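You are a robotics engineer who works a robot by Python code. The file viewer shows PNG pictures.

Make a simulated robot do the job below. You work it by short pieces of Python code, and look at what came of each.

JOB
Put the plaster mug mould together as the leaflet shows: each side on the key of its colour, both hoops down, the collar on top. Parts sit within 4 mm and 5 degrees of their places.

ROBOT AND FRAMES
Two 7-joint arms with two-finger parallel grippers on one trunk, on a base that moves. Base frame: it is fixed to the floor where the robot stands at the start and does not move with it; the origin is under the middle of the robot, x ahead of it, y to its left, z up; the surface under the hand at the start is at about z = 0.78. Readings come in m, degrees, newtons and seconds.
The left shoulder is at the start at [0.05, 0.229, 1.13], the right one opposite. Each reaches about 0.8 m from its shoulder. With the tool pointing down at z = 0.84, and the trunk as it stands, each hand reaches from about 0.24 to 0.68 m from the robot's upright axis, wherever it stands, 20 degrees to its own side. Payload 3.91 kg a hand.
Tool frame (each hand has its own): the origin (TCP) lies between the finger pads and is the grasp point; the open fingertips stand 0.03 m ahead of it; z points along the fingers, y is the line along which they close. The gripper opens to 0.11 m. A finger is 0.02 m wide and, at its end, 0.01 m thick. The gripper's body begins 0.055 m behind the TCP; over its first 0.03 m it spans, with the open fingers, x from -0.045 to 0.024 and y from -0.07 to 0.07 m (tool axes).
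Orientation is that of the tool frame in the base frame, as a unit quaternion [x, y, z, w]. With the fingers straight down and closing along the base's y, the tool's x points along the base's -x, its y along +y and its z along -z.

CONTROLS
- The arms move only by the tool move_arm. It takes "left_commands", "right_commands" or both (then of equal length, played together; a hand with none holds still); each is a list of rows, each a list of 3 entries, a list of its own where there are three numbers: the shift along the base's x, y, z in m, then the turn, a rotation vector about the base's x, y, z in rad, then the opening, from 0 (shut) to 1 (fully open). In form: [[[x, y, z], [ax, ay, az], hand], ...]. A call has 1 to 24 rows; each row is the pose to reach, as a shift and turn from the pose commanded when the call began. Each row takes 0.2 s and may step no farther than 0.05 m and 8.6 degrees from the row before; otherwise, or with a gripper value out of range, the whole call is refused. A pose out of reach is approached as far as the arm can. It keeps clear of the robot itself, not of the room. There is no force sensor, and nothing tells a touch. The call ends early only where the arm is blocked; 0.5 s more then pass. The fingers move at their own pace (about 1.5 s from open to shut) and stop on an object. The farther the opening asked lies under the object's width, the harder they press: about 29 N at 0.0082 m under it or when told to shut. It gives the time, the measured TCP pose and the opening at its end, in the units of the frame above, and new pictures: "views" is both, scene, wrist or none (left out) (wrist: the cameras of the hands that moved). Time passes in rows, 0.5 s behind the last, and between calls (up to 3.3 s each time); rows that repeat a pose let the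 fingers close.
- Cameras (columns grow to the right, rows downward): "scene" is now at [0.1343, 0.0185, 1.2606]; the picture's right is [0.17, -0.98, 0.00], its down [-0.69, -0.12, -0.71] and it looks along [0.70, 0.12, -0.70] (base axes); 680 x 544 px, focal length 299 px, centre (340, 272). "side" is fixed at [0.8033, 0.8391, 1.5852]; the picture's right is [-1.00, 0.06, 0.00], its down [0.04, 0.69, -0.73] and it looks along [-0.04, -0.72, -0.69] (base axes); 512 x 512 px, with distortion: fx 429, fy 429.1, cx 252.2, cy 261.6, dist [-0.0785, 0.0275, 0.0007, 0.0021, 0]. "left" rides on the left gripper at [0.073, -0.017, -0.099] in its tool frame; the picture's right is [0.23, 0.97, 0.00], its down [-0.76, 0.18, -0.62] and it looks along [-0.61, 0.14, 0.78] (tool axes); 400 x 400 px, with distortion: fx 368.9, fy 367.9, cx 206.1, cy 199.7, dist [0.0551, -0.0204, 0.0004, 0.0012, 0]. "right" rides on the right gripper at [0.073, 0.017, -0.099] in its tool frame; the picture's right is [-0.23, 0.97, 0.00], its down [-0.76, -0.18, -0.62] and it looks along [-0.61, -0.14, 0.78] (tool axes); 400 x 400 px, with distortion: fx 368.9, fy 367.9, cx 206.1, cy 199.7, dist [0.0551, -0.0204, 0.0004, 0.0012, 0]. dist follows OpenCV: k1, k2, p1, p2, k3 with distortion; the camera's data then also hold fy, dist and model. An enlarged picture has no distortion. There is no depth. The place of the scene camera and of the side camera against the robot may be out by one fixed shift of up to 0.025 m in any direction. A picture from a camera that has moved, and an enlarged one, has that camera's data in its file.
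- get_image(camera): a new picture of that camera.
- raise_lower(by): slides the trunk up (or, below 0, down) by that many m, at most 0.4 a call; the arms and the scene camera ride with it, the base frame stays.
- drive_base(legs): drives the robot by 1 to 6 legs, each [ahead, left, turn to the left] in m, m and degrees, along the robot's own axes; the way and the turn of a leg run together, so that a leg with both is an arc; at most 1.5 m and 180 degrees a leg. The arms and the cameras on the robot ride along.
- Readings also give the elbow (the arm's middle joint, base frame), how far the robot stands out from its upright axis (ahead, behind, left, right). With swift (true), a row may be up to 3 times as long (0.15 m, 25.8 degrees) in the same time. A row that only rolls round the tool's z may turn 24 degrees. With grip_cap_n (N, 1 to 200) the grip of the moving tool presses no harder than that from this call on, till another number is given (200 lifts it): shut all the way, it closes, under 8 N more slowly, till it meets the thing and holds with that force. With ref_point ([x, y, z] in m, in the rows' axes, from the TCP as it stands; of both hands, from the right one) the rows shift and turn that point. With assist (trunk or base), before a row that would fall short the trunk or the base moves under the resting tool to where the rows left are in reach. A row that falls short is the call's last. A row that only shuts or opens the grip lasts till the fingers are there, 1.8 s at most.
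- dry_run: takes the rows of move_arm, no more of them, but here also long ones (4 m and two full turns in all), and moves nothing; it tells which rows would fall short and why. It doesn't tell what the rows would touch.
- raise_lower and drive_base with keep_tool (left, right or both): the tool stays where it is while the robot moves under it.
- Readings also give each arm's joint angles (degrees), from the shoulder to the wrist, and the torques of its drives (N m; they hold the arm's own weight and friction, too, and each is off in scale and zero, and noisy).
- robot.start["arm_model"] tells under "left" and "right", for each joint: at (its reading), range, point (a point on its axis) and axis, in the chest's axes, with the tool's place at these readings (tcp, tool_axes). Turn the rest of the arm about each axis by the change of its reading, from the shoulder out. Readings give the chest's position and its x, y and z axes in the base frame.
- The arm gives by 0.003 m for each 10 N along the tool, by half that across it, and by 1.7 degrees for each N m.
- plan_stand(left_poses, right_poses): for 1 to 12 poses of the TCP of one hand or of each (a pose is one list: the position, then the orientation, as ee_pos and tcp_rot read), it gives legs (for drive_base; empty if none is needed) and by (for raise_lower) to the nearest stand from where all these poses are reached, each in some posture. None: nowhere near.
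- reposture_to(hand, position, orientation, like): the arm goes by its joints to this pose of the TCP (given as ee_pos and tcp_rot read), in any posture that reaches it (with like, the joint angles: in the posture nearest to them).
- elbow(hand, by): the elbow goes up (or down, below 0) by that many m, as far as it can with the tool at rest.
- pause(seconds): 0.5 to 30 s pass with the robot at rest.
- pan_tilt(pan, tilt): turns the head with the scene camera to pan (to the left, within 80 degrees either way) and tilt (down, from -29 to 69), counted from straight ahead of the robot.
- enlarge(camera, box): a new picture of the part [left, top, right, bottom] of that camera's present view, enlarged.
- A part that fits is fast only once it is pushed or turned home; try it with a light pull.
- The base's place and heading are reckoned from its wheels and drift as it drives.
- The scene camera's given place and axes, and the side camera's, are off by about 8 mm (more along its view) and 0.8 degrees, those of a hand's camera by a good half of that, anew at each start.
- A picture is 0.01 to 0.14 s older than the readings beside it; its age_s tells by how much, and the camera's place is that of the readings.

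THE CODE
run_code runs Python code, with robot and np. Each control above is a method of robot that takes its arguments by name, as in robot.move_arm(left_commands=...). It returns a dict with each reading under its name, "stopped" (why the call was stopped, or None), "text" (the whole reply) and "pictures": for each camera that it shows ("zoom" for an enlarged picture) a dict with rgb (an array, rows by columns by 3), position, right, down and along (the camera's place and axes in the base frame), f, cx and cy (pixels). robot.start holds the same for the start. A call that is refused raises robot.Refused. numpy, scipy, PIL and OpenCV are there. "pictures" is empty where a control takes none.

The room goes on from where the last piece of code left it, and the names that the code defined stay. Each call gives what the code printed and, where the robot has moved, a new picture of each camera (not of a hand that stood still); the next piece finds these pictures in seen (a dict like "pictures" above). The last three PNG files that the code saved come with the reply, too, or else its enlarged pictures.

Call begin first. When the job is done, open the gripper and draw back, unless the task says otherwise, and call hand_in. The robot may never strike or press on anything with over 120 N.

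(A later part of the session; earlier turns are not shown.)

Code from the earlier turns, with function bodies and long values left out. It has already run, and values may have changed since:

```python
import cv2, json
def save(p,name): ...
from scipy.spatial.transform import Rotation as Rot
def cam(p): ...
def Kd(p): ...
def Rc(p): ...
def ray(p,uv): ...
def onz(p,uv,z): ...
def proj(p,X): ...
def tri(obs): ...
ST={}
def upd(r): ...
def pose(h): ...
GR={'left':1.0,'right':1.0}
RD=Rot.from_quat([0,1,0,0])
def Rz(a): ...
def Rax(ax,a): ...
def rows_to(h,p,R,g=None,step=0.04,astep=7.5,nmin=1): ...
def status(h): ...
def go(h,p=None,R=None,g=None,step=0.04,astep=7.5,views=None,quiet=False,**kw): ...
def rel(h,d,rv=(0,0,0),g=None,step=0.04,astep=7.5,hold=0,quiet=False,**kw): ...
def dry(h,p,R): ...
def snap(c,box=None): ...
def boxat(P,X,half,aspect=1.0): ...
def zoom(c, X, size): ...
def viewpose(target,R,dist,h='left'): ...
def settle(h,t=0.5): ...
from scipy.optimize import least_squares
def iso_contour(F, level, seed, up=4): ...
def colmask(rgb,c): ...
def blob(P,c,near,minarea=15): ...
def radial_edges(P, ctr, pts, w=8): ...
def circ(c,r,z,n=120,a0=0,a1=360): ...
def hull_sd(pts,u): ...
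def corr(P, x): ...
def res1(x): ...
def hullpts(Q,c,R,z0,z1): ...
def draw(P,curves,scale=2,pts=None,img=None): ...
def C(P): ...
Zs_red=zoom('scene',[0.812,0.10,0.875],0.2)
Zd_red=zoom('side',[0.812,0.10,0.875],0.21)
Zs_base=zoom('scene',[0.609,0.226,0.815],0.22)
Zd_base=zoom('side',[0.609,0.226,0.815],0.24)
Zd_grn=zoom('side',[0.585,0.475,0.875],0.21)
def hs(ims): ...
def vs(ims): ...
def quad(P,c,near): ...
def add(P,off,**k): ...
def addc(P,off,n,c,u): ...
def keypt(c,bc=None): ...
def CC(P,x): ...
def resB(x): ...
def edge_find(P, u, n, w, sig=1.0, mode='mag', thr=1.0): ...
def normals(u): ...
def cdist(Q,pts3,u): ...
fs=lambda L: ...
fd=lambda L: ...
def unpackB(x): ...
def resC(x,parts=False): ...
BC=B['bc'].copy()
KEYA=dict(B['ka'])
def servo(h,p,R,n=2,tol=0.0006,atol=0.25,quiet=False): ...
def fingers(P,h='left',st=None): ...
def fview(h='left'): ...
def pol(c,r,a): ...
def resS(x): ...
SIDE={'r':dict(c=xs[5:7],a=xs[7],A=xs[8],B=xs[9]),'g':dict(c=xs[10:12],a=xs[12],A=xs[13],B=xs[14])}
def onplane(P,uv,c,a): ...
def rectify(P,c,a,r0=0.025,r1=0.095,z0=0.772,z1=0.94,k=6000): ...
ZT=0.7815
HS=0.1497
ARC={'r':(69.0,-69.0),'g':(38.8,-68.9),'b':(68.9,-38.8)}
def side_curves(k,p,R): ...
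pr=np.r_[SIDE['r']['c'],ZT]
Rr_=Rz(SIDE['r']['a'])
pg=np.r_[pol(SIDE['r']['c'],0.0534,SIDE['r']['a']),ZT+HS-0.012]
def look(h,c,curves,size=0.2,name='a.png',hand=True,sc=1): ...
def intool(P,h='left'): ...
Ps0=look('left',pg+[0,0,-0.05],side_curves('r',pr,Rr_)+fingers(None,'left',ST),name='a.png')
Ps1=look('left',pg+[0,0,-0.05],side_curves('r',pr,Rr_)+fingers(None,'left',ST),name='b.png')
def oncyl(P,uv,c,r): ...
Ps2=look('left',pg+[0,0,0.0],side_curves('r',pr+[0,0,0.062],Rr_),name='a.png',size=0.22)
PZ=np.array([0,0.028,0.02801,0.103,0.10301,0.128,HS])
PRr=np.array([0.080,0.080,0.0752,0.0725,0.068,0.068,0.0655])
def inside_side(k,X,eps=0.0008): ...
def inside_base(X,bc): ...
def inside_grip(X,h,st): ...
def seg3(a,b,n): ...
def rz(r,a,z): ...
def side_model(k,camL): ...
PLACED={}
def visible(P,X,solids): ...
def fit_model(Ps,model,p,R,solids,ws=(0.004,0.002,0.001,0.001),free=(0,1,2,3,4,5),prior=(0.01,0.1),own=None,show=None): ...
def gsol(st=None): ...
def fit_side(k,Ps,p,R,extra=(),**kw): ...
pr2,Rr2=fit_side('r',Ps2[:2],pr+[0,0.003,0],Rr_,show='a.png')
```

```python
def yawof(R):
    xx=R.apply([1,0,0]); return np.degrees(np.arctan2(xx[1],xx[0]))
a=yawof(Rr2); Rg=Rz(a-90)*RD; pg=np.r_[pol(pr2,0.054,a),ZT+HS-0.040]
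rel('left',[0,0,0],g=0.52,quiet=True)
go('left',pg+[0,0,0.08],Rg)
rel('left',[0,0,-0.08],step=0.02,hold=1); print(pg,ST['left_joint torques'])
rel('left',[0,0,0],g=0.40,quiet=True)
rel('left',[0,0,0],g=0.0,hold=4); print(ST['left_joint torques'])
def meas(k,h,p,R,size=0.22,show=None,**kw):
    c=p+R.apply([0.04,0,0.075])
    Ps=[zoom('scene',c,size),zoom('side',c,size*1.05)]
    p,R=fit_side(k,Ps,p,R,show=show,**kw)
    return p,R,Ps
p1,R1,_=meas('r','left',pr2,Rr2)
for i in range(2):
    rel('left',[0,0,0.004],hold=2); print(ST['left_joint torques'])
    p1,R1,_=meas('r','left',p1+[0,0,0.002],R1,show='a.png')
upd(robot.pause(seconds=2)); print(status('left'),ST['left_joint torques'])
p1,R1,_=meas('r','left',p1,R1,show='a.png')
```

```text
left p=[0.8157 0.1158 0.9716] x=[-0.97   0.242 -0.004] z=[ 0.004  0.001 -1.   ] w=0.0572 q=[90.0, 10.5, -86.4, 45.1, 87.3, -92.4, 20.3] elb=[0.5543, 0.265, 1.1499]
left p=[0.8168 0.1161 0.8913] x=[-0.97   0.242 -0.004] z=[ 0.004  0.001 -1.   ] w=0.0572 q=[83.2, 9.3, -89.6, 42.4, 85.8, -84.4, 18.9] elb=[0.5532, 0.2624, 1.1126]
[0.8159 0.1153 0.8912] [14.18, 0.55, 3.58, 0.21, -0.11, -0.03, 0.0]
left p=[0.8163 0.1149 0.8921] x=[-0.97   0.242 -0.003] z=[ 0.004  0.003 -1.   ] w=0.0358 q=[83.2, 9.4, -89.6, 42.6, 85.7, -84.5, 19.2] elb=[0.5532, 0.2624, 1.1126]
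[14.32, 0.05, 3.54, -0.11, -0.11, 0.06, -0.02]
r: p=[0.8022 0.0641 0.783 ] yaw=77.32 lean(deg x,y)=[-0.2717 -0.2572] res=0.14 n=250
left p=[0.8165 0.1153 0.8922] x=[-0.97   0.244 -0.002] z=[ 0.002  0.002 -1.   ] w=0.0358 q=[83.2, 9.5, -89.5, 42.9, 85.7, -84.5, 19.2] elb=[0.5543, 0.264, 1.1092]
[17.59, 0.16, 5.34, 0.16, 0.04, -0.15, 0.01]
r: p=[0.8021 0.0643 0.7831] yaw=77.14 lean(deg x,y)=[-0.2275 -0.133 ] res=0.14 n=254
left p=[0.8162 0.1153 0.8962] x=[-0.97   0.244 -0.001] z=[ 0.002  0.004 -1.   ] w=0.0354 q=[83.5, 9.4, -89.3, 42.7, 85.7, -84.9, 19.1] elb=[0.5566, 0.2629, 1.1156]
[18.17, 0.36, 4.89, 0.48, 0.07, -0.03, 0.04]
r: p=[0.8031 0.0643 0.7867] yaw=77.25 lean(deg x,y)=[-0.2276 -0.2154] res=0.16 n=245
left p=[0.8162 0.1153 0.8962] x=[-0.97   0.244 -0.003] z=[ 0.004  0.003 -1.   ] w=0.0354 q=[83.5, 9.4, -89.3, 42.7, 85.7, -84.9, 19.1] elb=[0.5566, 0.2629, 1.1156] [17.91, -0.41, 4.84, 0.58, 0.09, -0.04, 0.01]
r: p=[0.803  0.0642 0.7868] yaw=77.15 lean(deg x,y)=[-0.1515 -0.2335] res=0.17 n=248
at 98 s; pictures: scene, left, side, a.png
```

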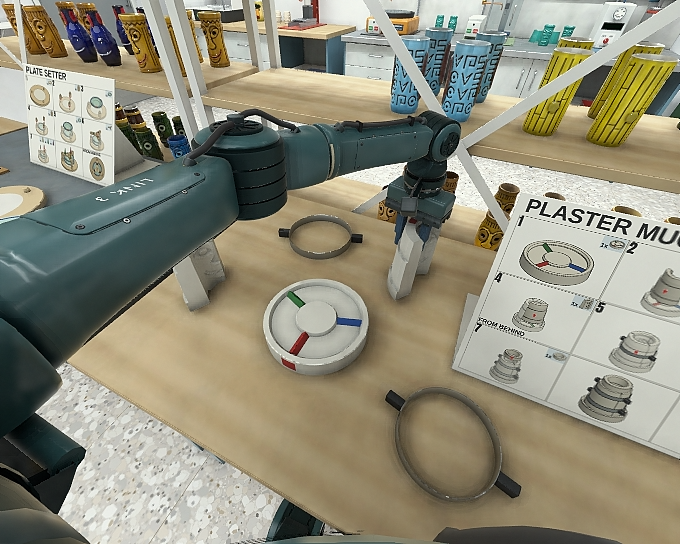

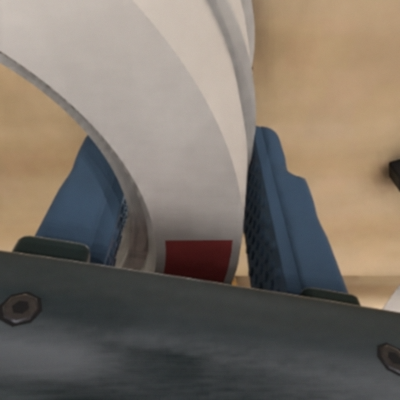

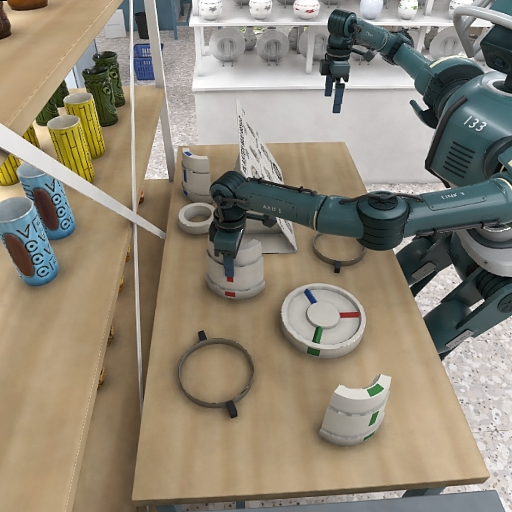

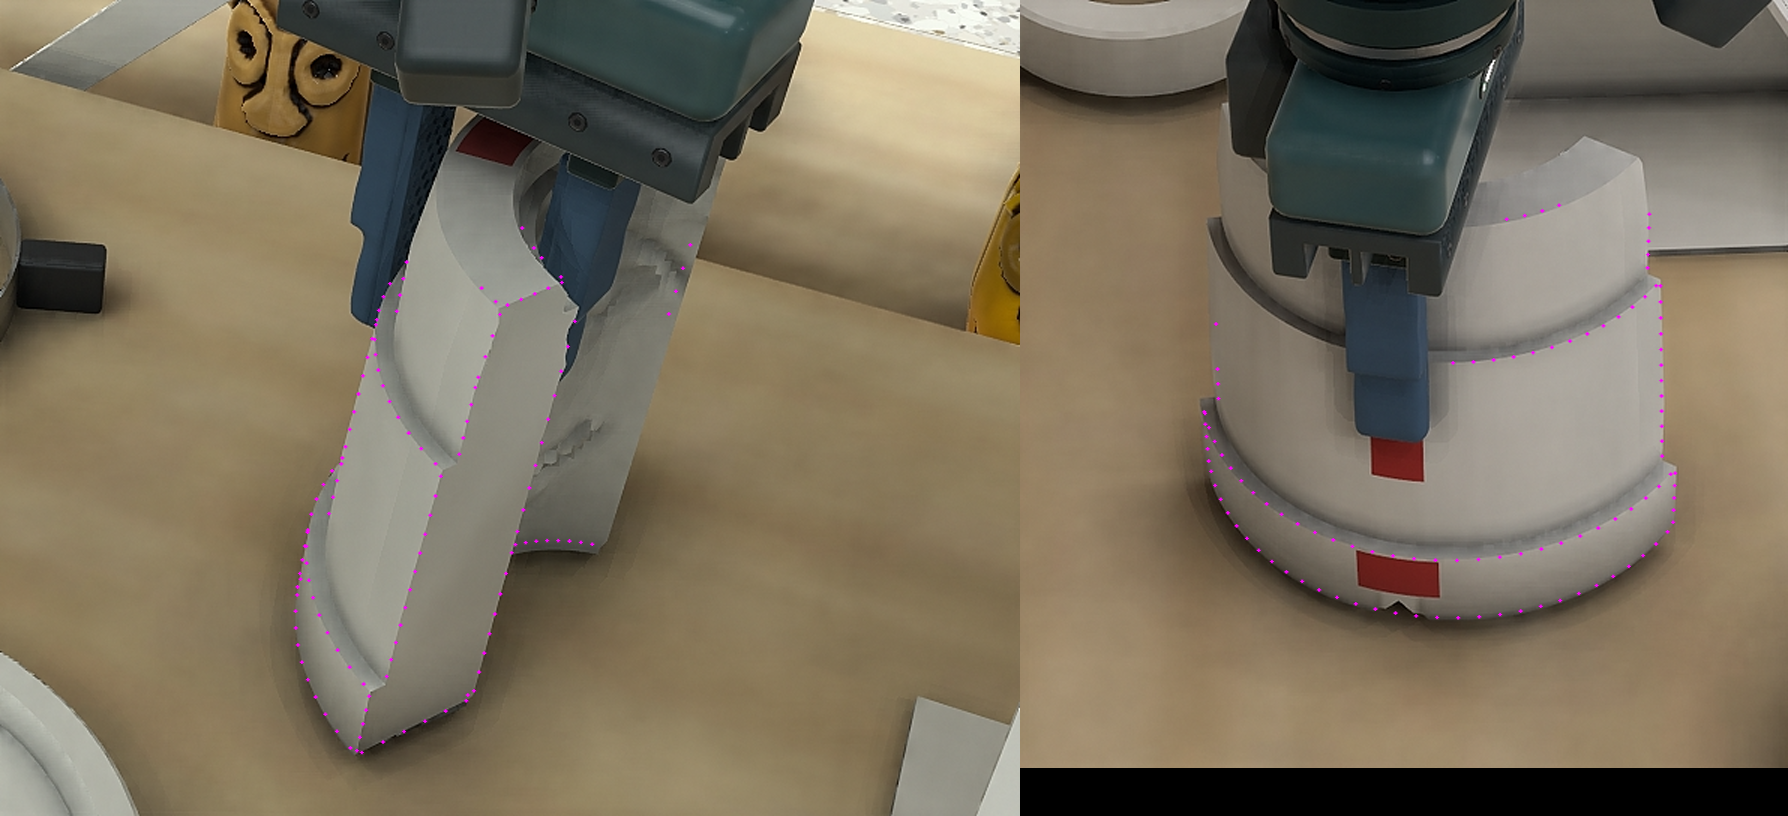

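```python
def smooth(h,d,rv=(0,0,0),vmax=0.06,wmax=20,hold=1,nmin=2,quiet=False,**kw):
    d=np.array(d,float);rv=np.array(rv,float)
    T=max(np.linalg.norm(d)/vmax,np.degrees(np.linalg.norm(rv))/wmax)*np.pi/2
    n=int(max(nmin,np.ceil(T/0.2)))
    s=(1-np.cos(np.pi*np.arange(1,n+1)/n))/2; s=np.r_[s,[1]*hold]; s0=0
    if len(s)>24:
        # split into two eased halves
        smooth(h,d/2,rv/2,vmax,wmax,0,nmin,True,**kw)
        return smooth(h,d/2,rv/2,vmax,wmax,hold,nmin,quiet,**kw)
    r=upd(robot.move_arm(**{h+'_commands':[[(d*t).tolist(),(rv*t).tolist(),float(GR[h])] for t in s]},**kw))
    if r['stopped']: print('STOPPED',r['stopped'])
    if not quiet: print(status(h))
    return r
def inhand(h,p,R):
    t,T=pose(h); return T.inv().apply(p-t),T.inv()*R
def fromhand(h,g):
    t,T=pose(h); return t+T.apply(g[0]),T*g[1]
G=inhand('left',p1,R1); print(G[0])
for dz in (0.008,0.012,0.016):
    smooth('left',[0,0,dz],vmax=0.02); 
    p1,R1,_=meas('r','left',*fromhand('left',G),show='a.png'); G2=inhand('left',p1,R1); print(G2[0],ST['left_joint torques'])
    if abs(G2[0][2]-G[0][2])>0.003: print('slip'); break
```

```text
[ 0.0007 -0.0532  0.1092]
left p=[0.8177 0.1162 0.908 ] x=[-0.97   0.244 -0.003] z=[ 0.004  0.003 -1.   ] w=0.0354 q=[84.4, 9.7, -88.8, 43.4, 85.8, -86.1, 19.5] elb=[0.5554, 0.2631, 1.1193]
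r: p=[0.8033 0.0642 0.7979] yaw=77.33 lean(deg x,y)=[-0.208  -0.1618] res=0.19 n=242
[ 0.0016 -0.0544  0.1098] [17.35, 0.5, 5.12, 0.7, -0.02, 0.02, 0.04]
left p=[0.817  0.1155 0.9207] x=[-0.97   0.242  0.004] z=[-0.004  0.    -1.   ] w=0.0354 q=[85.5, 9.5, -88.1, 43.2, 86.2, -87.7, 19.4] elb=[0.5532, 0.2634, 1.1268]
r: p=[0.8022 0.0631 0.8108] yaw=77.35 lean(deg x,y)=[ 0.2345 -0.0847] res=0.20 n=247
[ 0.0012 -0.0544  0.1099] [17.85, 0.12, 4.93, 0.64, 0.1, -0.11, 0.16]
left p=[0.8173 0.1165 0.9359] x=[-0.97   0.242  0.004] z=[-0.004  0.    -1.   ] w=0.0354 q=[86.8, 9.7, -87.4, 43.5, 86.4, -89.3, 19.4] elb=[0.555, 0.2646, 1.1338]
r: p=[0.8022 0.0633 0.8261] yaw=77.33 lean(deg x,y)=[ 0.2288 -0.0595] res=0.19 n=247
[ 0.0013 -0.0552  0.1098] [17.94, -0.83, 5.42, 0.33, 0.2, -0.17, -0.08]
at 104 s; pictures: scene, left, side, a.png
```

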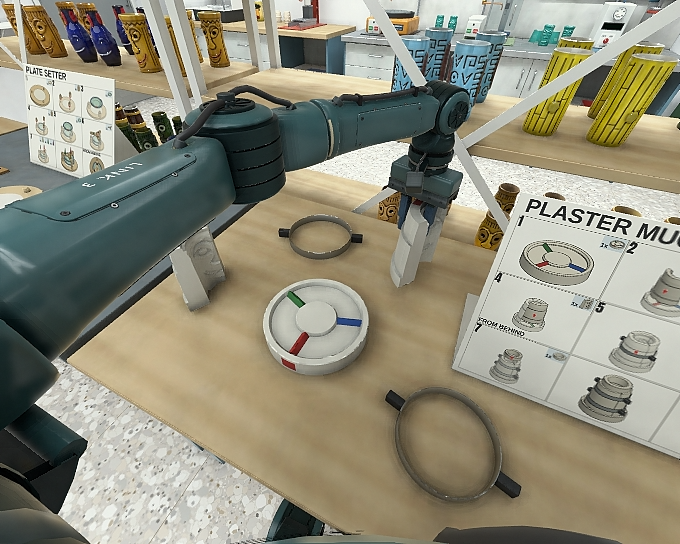

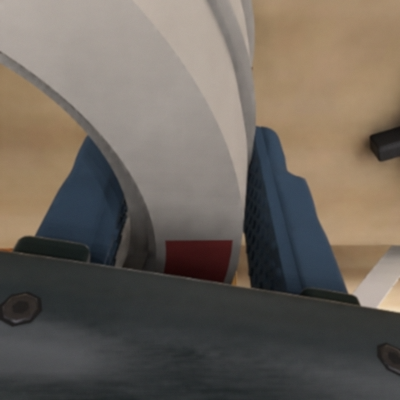

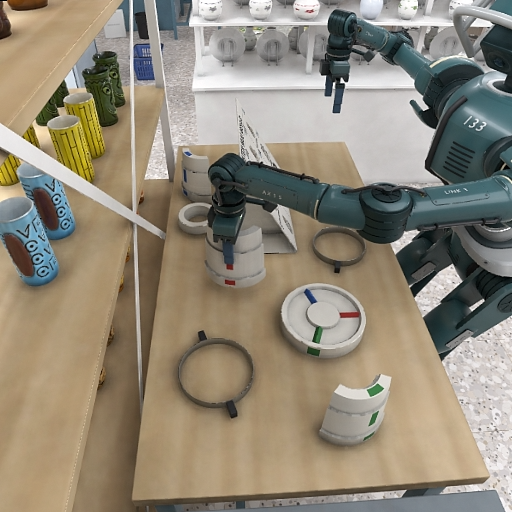

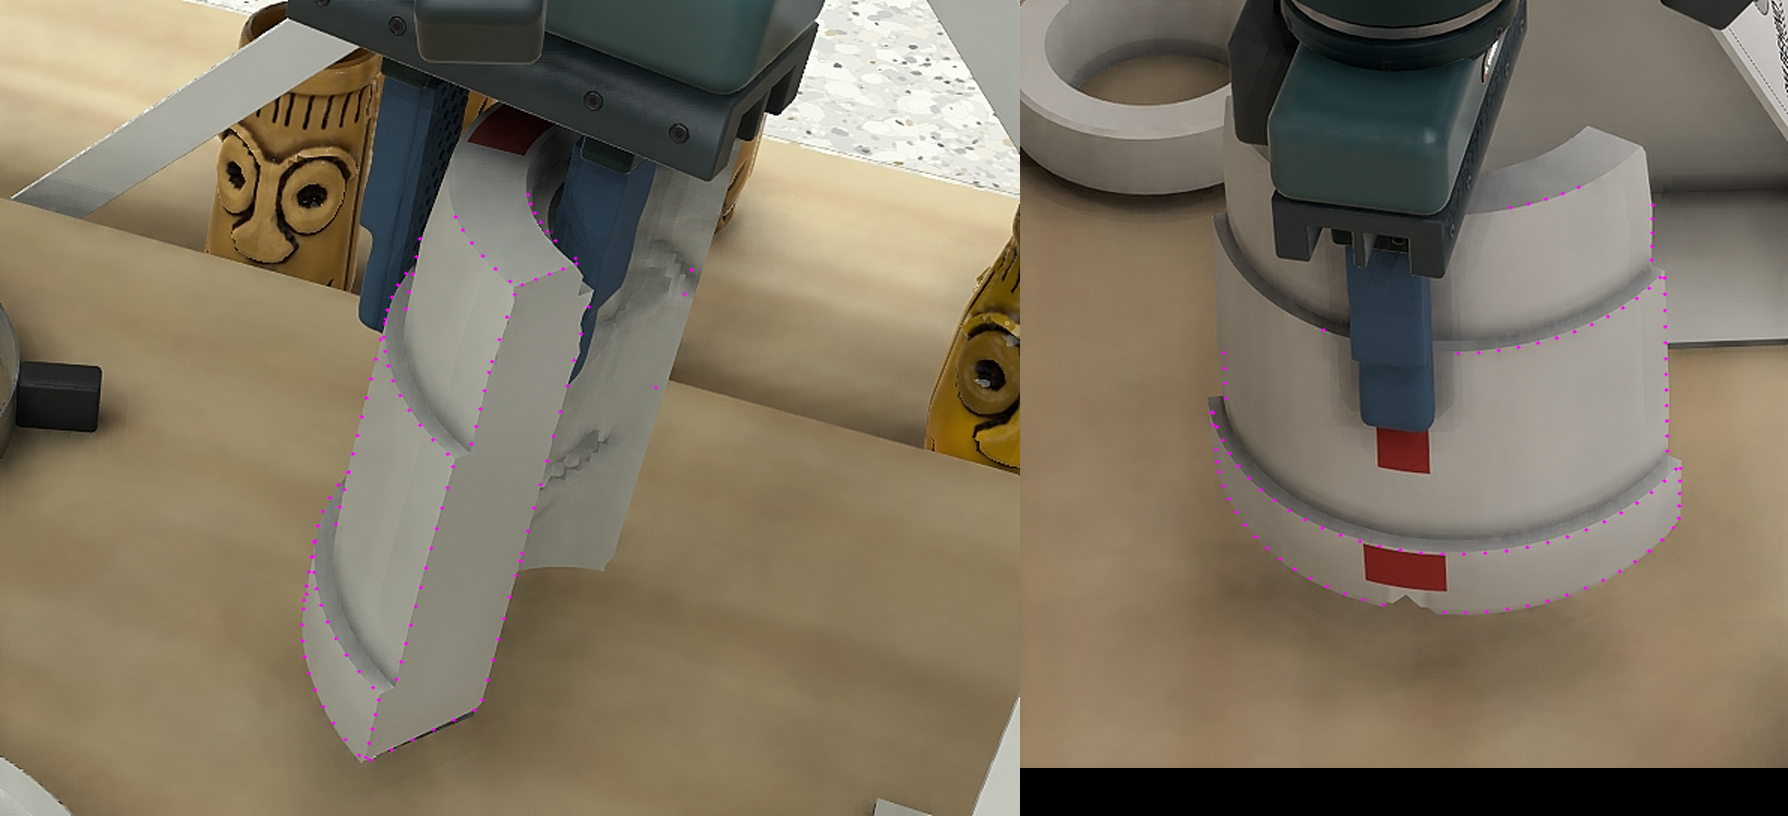

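```python
G=G2
ZF=0.8117
def tcp_for(G,p,R):
    T=R*G[1].inv(); return p-T.apply(G[0]),T
def goto_s(h,p,R,**kw):
    p0,R0=pose(h); return smooth(h,np.array(p)-p0,(R*R0.inv()).as_rotvec(),**kw)
smooth('left',[0,0,0.014],vmax=0.02,quiet=True)
tp,tR=tcp_for(G,np.r_[BC,0.839],Rz(KEYA['r']))
print(tp,dry('left',tp,tR))
p0,R0=pose('left')
mid=(p0+tp)/2; 
goto_s('left',mid,Rz(35)*RD,vmax=0.06,wmax=25)
p1,R1,_=meas('r','left',*fromhand('left',G)); print(inhand('left',p1,R1)[0])
goto_s('left',tp,tR,vmax=0.06,wmax=25)
p1,R1,Pm=meas('r','left',*fromhand('left',G),show='a.png',size=0.26); print(inhand('left',p1,R1)[0])
```

```text
[0.5568 0.2267 0.9488] every row is in reach
left p=[0.6862 0.1729 0.9479] x=[-0.819 -0.574  0.001] z=[-0.003  0.001 -1.   ] w=0.0354 q=[87.5, 38.4, -87.8, 94.6, 88.0, -90.9, 91.1] elb=[0.5029, 0.407, 1.1374]
r: p=[0.7179 0.1258 0.8383] yaw=126.20 lean(deg x,y)=[0.3542 0.0471] res=0.16 n=183
[ 0.0009 -0.057   0.1095]
left p=[0.5573 0.2249 0.9508] x=[-0.048 -0.999 -0.007] z=[ 0.002  0.007 -1.   ] w=0.0354 q=[87.4, 60.3, -88.2, 127.0, 88.4, -90.7, 153.6] elb=[0.4196, 0.4902, 1.1402]
r: p=[0.6122 0.223  0.8414] yaw=176.13 lean(deg x,y)=[-0.3735 -0.0731] res=0.13 n=217
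[ 0.0001 -0.0548  0.1095]
at 114 s; pictures: scene, left, side, a.png
```

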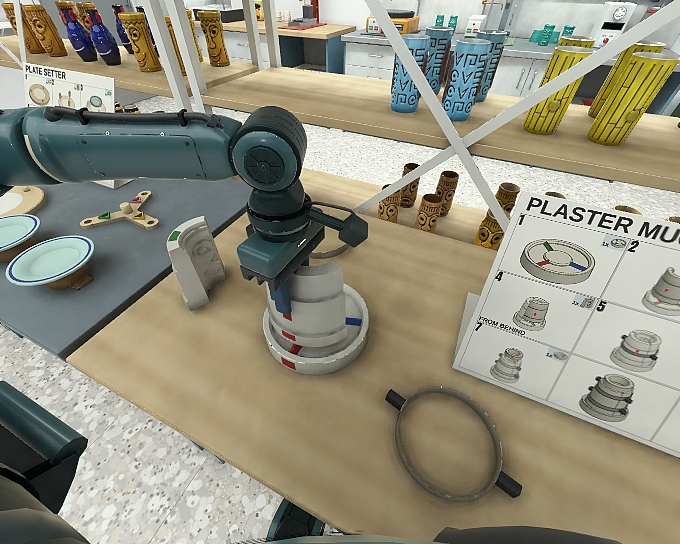

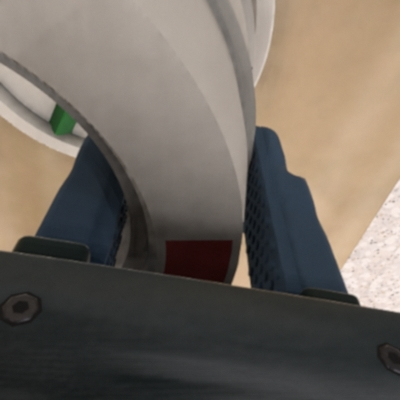

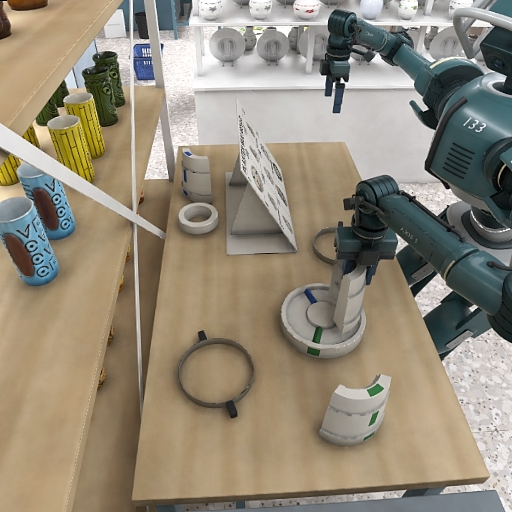

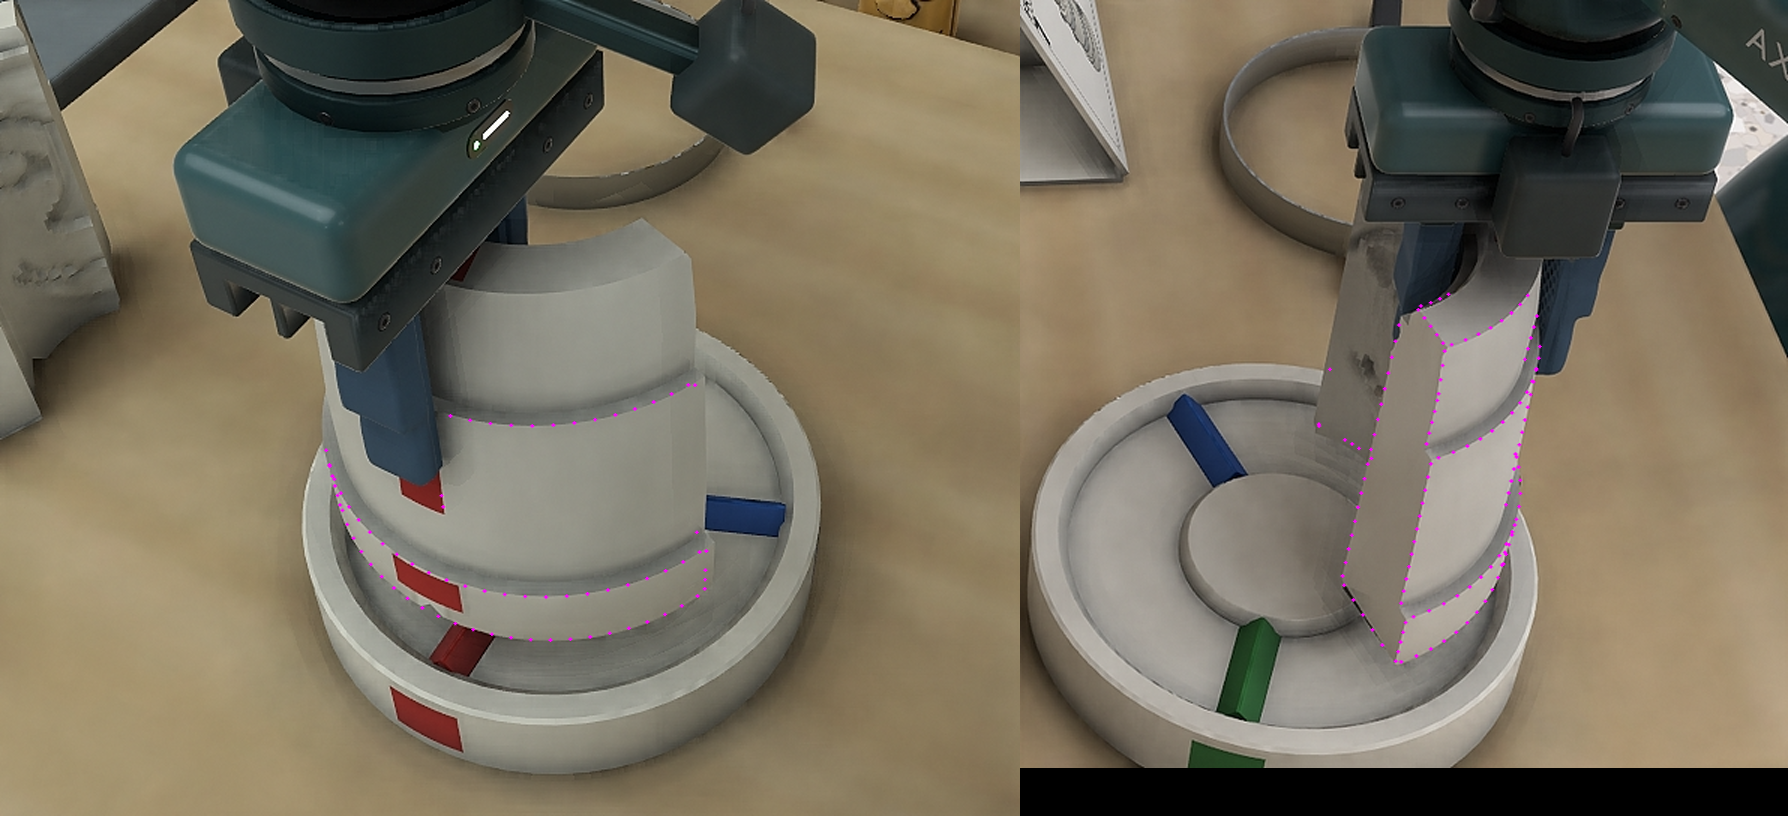

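```python
def inside_grip(X,h,st):
    p=np.array(st[h+'_ee_pos']);R=Rot.from_quat(st[h+'_tcp_rot']);w=st[h+'_grip_width']/2
    L=(X-p)@R.as_matrix();x,yy,z=L[...,0],abs(L[...,1]),L[...,2]
    return ((abs(x)<0.012)&(yy>w-0.002)&(yy<w+np.where(z>0.005,0.012,0.022))&(z<0.032)&(z>-0.06))|((z<-0.053)&(z>-0.115)&(yy<0.072)&(abs(x)<0.027))|((z<-0.053)&(z>-0.11)&(yy<0.02)&(x>-0.047)&(x<0))|((z<-0.11)&(z>-0.25)&(np.hypot(x,yy)<0.045))|(np.linalg.norm(L-[0.083,0,-0.112],axis=-1)<0.036)
_sm=side_model
def side_model(k,camL):
    cs=_sm(k,camL)
    for s in (1,-1):
        hw=9.15
        if k=='r': cs.append((seg3(rz(0.080,s*hw+0.2,0.0135),rz(0.080,s*hw+0.2,0.027),5),1.5))
    return cs
def base_model(camL):
    cs=[(circ((0,0),0.0859,0.8195,60,0,354),0.7),(circ((0,0),0.0817,0.8117,60,0,354),0.7),(circ((0,0),0.036,0.8182,30,0,348),0.5)]
    ac=np.degrees(np.arctan2(camL[1],camL[0]))
    cs+=[(circ((0,0),0.0959,0.8179,40,ac-95,ac+95),1),(circ((0,0),0.0946,0.8195,30,ac+125,ac+235),1),(circ((0,0),0.0959,0.7829,30,ac-70,ac+70),0.5)]
    return cs
def fit_base(Ps,extra=(),free=(0,1,2),ws=(0.003,0.0015,0.001),**kw):
    sol=gsol(Ps[0]['st'])+list(extra)+[lambda Y,kk=kk,v=v:inside_side(kk,(Y-v[0])@v[1].as_matrix(),-0.001) for kk,v in PLACED.items()]
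    def mod(c): return [(X-[0,0,0.81],w) for X,w in base_model(c)]
    p,R,e,n=fit_model(Ps,mod,np.r_[BC,0.81],Rot.identity(),sol,own=lambda Y:inside_base(Y+[0,0,0.8105],(0,0)),free=free,ws=ws,**kw)
    return p-np.r_[BC,0.81],e,n
held=[lambda Y:inside_side('r',(Y-p1)@R1.as_matrix(),-0.001)]
for P in Pm+[Zs_base,Zd_base]: print(P['cam'],fit_base([P],held if P in Pm[:0] or any(P is q for q in Pm) else (),free=(0,1)))
for A in (69,69.5,70,70.5):
    ARC['r']=(A,-A); print(A)
    fit_side('r',[Zs_red,Zd_red],pr,Rr_)
    fit_side('r',Pm,p1,Rz(177.3))
```

```text
scene (array([-0.    ,  0.0002,  0.    ]), np.float64(0.10813707893215302), 147)
side (array([0.0003, 0.0001, 0.    ]), np.float64(0.10359274648728226), 176)
scene (array([-0.0001,  0.0001,  0.    ]), np.float64(0.10227611858440508), 243)
side (array([0.0002, 0.    , 0.    ]), np.float64(0.10157561828350105), 238)
69
r: p=[0.803  0.0585 0.781 ] yaw=74.95 lean(deg x,y)=[-0.1222 -0.077 ] res=0.22 n=439
r: p=[0.6126 0.2235 0.8407] yaw=176.43 lean(deg x,y)=[-0.5514 -0.3968] res=0.17 n=265
69.5
r: p=[0.8029 0.059  0.7809] yaw=74.86 lean(deg x,y)=[-0.0784 -0.2639] res=0.21 n=446
r: p=[0.6129 0.2228 0.8401] yaw=177.75 lean(deg x,y)=[-0.4384 -0.2073] res=0.28 n=272
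70
r: p=[0.8026 0.0592 0.7809] yaw=74.69 lean(deg x,y)=[-0.0203 -0.2934] res=0.21 n=460
r: p=[0.6126 0.2232 0.8406] yaw=177.65 lean(deg x,y)=[-0.4861 -0.3543] res=0.22 n=274
70.5
r: p=[0.8023 0.0594 0.781 ] yaw=74.48 lean(deg x,y)=[ 0.0705 -0.3148] res=0.21 n=457
r: p=[0.6124 0.2236 0.8409] yaw=177.61 lean(deg x,y)=[-0.5098 -0.5052] res=0.17 n=280
at 114 s; pictures: none, as the robot has not moved
```

```python
ARC['r']=(70.2,-70.2)
def align(h,p,R,pt,Rt,gain=1.0,**kw):
    t,_=pose(h); rv=(Rt*R.inv()).as_rotvec()*gain; dR=Rot.from_rotvec(rv)
    d=np.array(pt)+dR.apply(t-p)-t
    kw.setdefault('vmax',0.02); kw.setdefault('hold',2)
    return smooth(h,d,rv,**kw)
p1,R1=fit_side('r',Pm,p1,Rz(177.5))
align('left',p1,R1,np.r_[BC+[0.0002,0.0001],0.824],Rz(KEYA['r']))
p1,R1,Pm=meas('r','left',np.r_[BC,0.824],Rz(KEYA['r']),show='a.png',size=0.24); print(ST['left_joint torques'])
```

```text
r: p=[0.6125 0.2234 0.8407] yaw=177.64 lean(deg x,y)=[-0.4991 -0.4125] res=0.16 n=273
left p=[0.5582 0.2242 0.9355] x=[-0.031 -1.     0.   ] z=[-0.003  0.    -1.   ] w=0.0354 q=[85.3, 60.2, -89.1, 126.4, 86.3, -88.9, 154.2] elb=[0.4186, 0.4891, 1.1313]
r: p=[0.6125 0.2236 0.8246] yaw=178.56 lean(deg x,y)=[-0.0979 -0.1401] res=0.15 n=274
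[9.68, 1.3, 6.42, 0.08, -0.23, 0.04, 0.02]
at 116 s; pictures: scene, left, side, a.png
```

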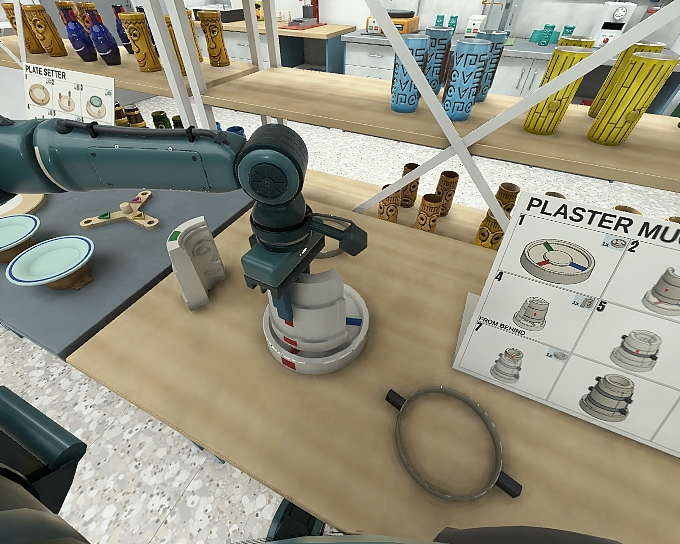

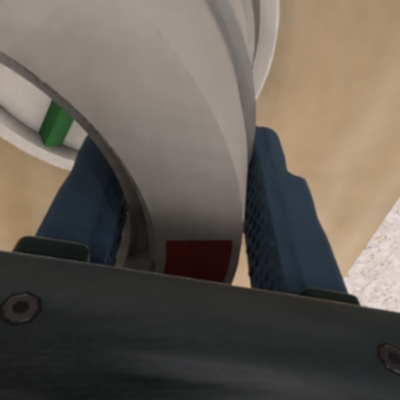

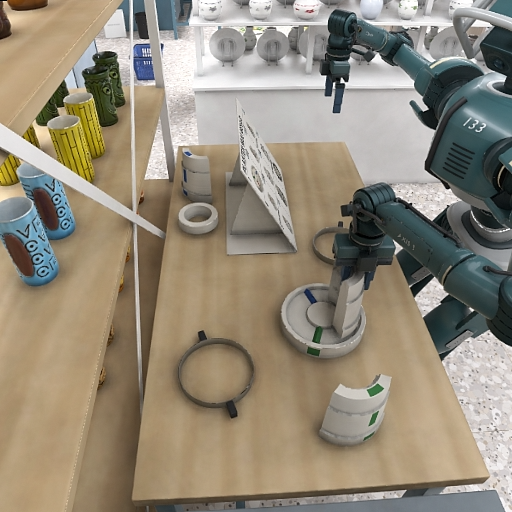

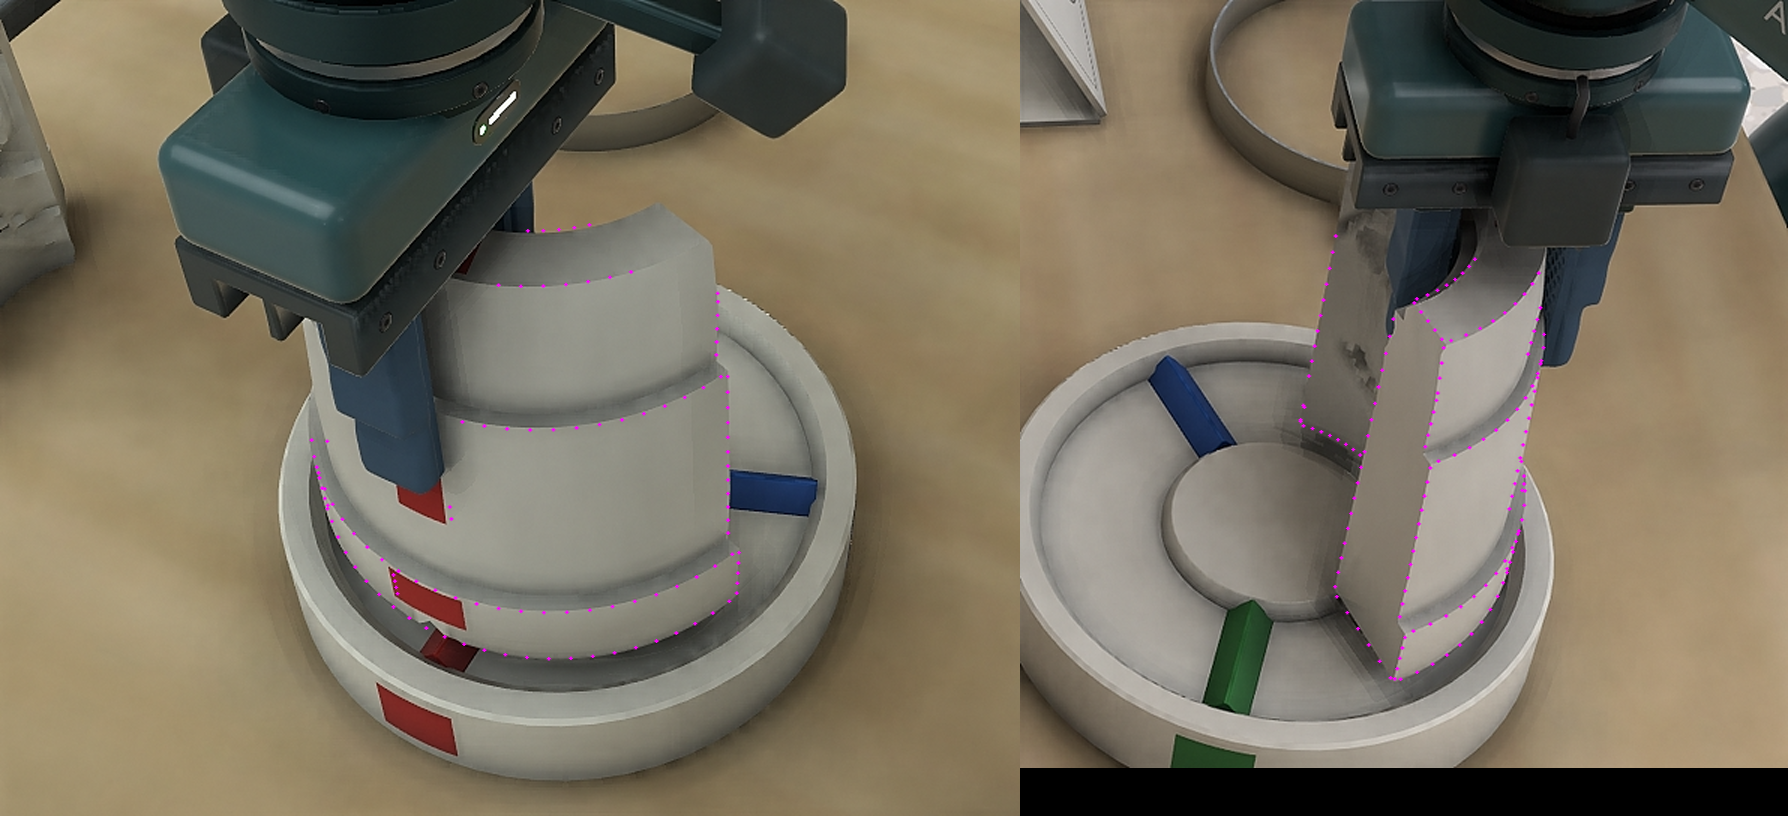

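```python
smooth('left',[-0.0004,-0.0012,-0.002],vmax=0.01,quiet=True)
smooth('left',[0,0,-0.008],vmax=0.01,hold=2)
p1,R1,Pm=meas('r','left',np.r_[BC,0.8145],Rz(KEYA['r']),size=0.24); print(ST['left_joint torques'])
smooth('left',[0,0,-0.006],vmax=0.01,hold=2)
p1,R1,Pm=meas('r','left',np.r_[BC,ZF],Rz(KEYA['r']),show='a.png',size=0.24); print(ST['left_joint torques'])
```

```text
left p=[0.5567 0.2224 0.9261] x=[-0.031 -1.     0.001] z=[-0.004 -0.001 -1.   ] w=0.0354 q=[84.1, 59.8, -89.7, 126.2, 84.9, -88.0, 154.4] elb=[0.4187, 0.4891, 1.1303]
r: p=[0.6123 0.2219 0.8152] yaw=178.54 lean(deg x,y)=[-0.0768 -0.0868] res=0.19 n=267
[10.22, 1.86, 6.68, 0.83, 0.01, -0.07, -0.02]
left p=[0.5572 0.2233 0.9227] x=[-0.028 -1.    -0.001] z=[-0.004  0.001 -1.   ] w=0.0354 q=[83.7, 59.6, -89.9, 126.1, 84.4, -87.8, 154.5] elb=[0.4171, 0.4858, 1.126]
r: p=[0.6119 0.2219 0.812 ] yaw=178.60 lean(deg x,y)=[-0.0129 -0.2807] res=0.16 n=269
[7.33, 1.16, 4.52, 0.4, -0.16, 0.03, 0.03]
at 120 s; pictures: scene, left, side, a.png
```

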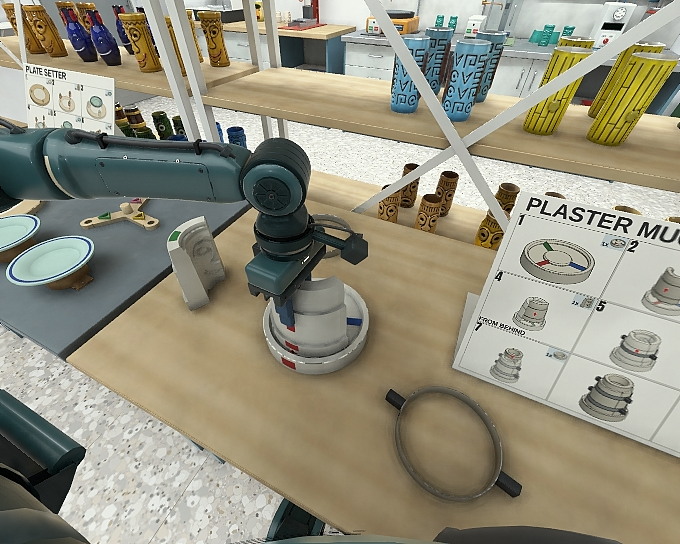

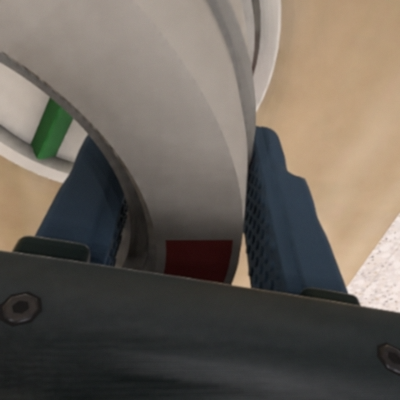

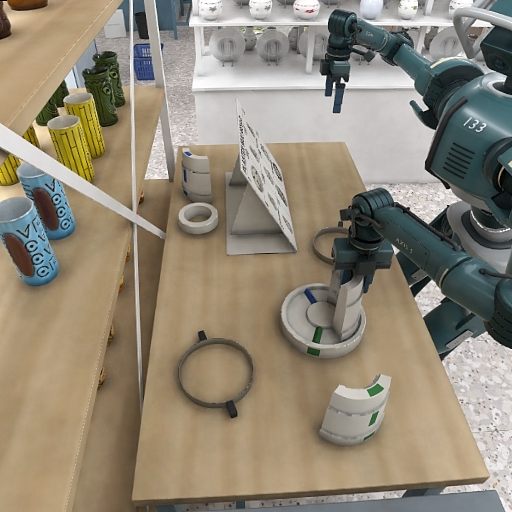

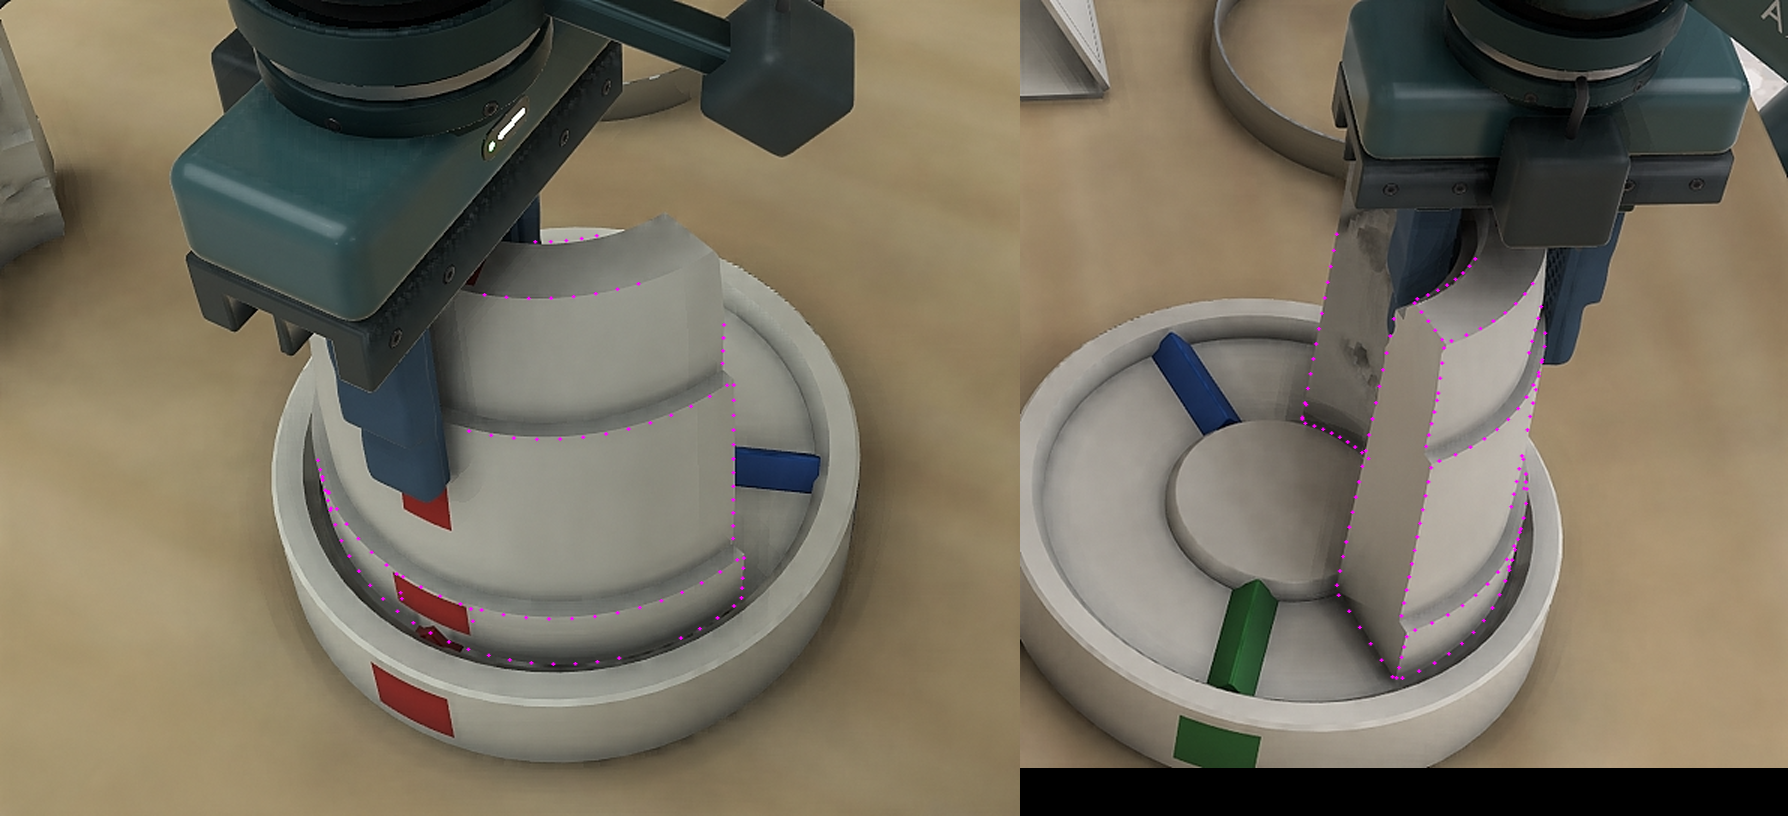

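```python
rel('left',[0,0,0],g=0.52,hold=1)
smooth('left',[0,0,0.115],vmax=0.1)
p1,R1,Pm=meas('r','left',np.r_[BC,ZF],Rz(KEYA['r']),show='a.png',size=0.24)
PLACED['r']=(p1,R1)
for P in Pm: print(fit_base([P],free=(0,1)))
goto_s('left',[0.56,0.33,1.10],Rz(0)*RD,vmax=0.15,wmax=35)
# blue side and collar from the side camera
Zd_blue=zoom('side',[0.915,-0.32,0.86],0.24); Zd_col=zoom('side',[0.905,-0.19,0.80],0.22)
save(hs([cv2.resize(P['rgb'],None,fx=1.5,fy=1.5,interpolation=cv2.INTER_CUBIC) for P in (Zd_blue,Zd_col)]),'b.png')
```

```text
left p=[0.5569 0.222  0.9199] x=[-0.028 -1.    -0.001] z=[-0.004  0.001 -1.   ] w=0.0574 q=[83.3, 59.6, -90.1, 126.0, 84.0, -87.4, 154.5] elb=[0.4185, 0.4898, 1.1253]
left p=[0.5573 0.2218 1.0337] x=[-0.028 -1.    -0.001] z=[-0.004  0.001 -1.   ] w=0.0574 q=[94.8, 58.4, -79.6, 124.5, 100.6, -100.7, 155.2] elb=[0.4239, 0.4802, 1.1651]
r: p=[0.6128 0.2241 0.8121] yaw=178.36 lean(deg x,y)=[-0.3552 -0.9053] res=0.23 n=415
(array([-0.0001,  0.0002,  0.    ]), np.float64(0.1201479451095145), 153)
(array([ 0.0003, -0.    ,  0.    ]), np.float64(0.0857047332334647), 166)
left p=[0.5603 0.3319 1.0997] x=[-1.    -0.002  0.004] z=[-0.004 -0.    -1.   ] w=0.0574 q=[95.6, 71.6, -68.7, 115.7, 104.2, -113.2, 47.2] elb=[0.3613, 0.5182, 1.1688]
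at 128 s; pictures: scene, left, side, a.png, b.png
```

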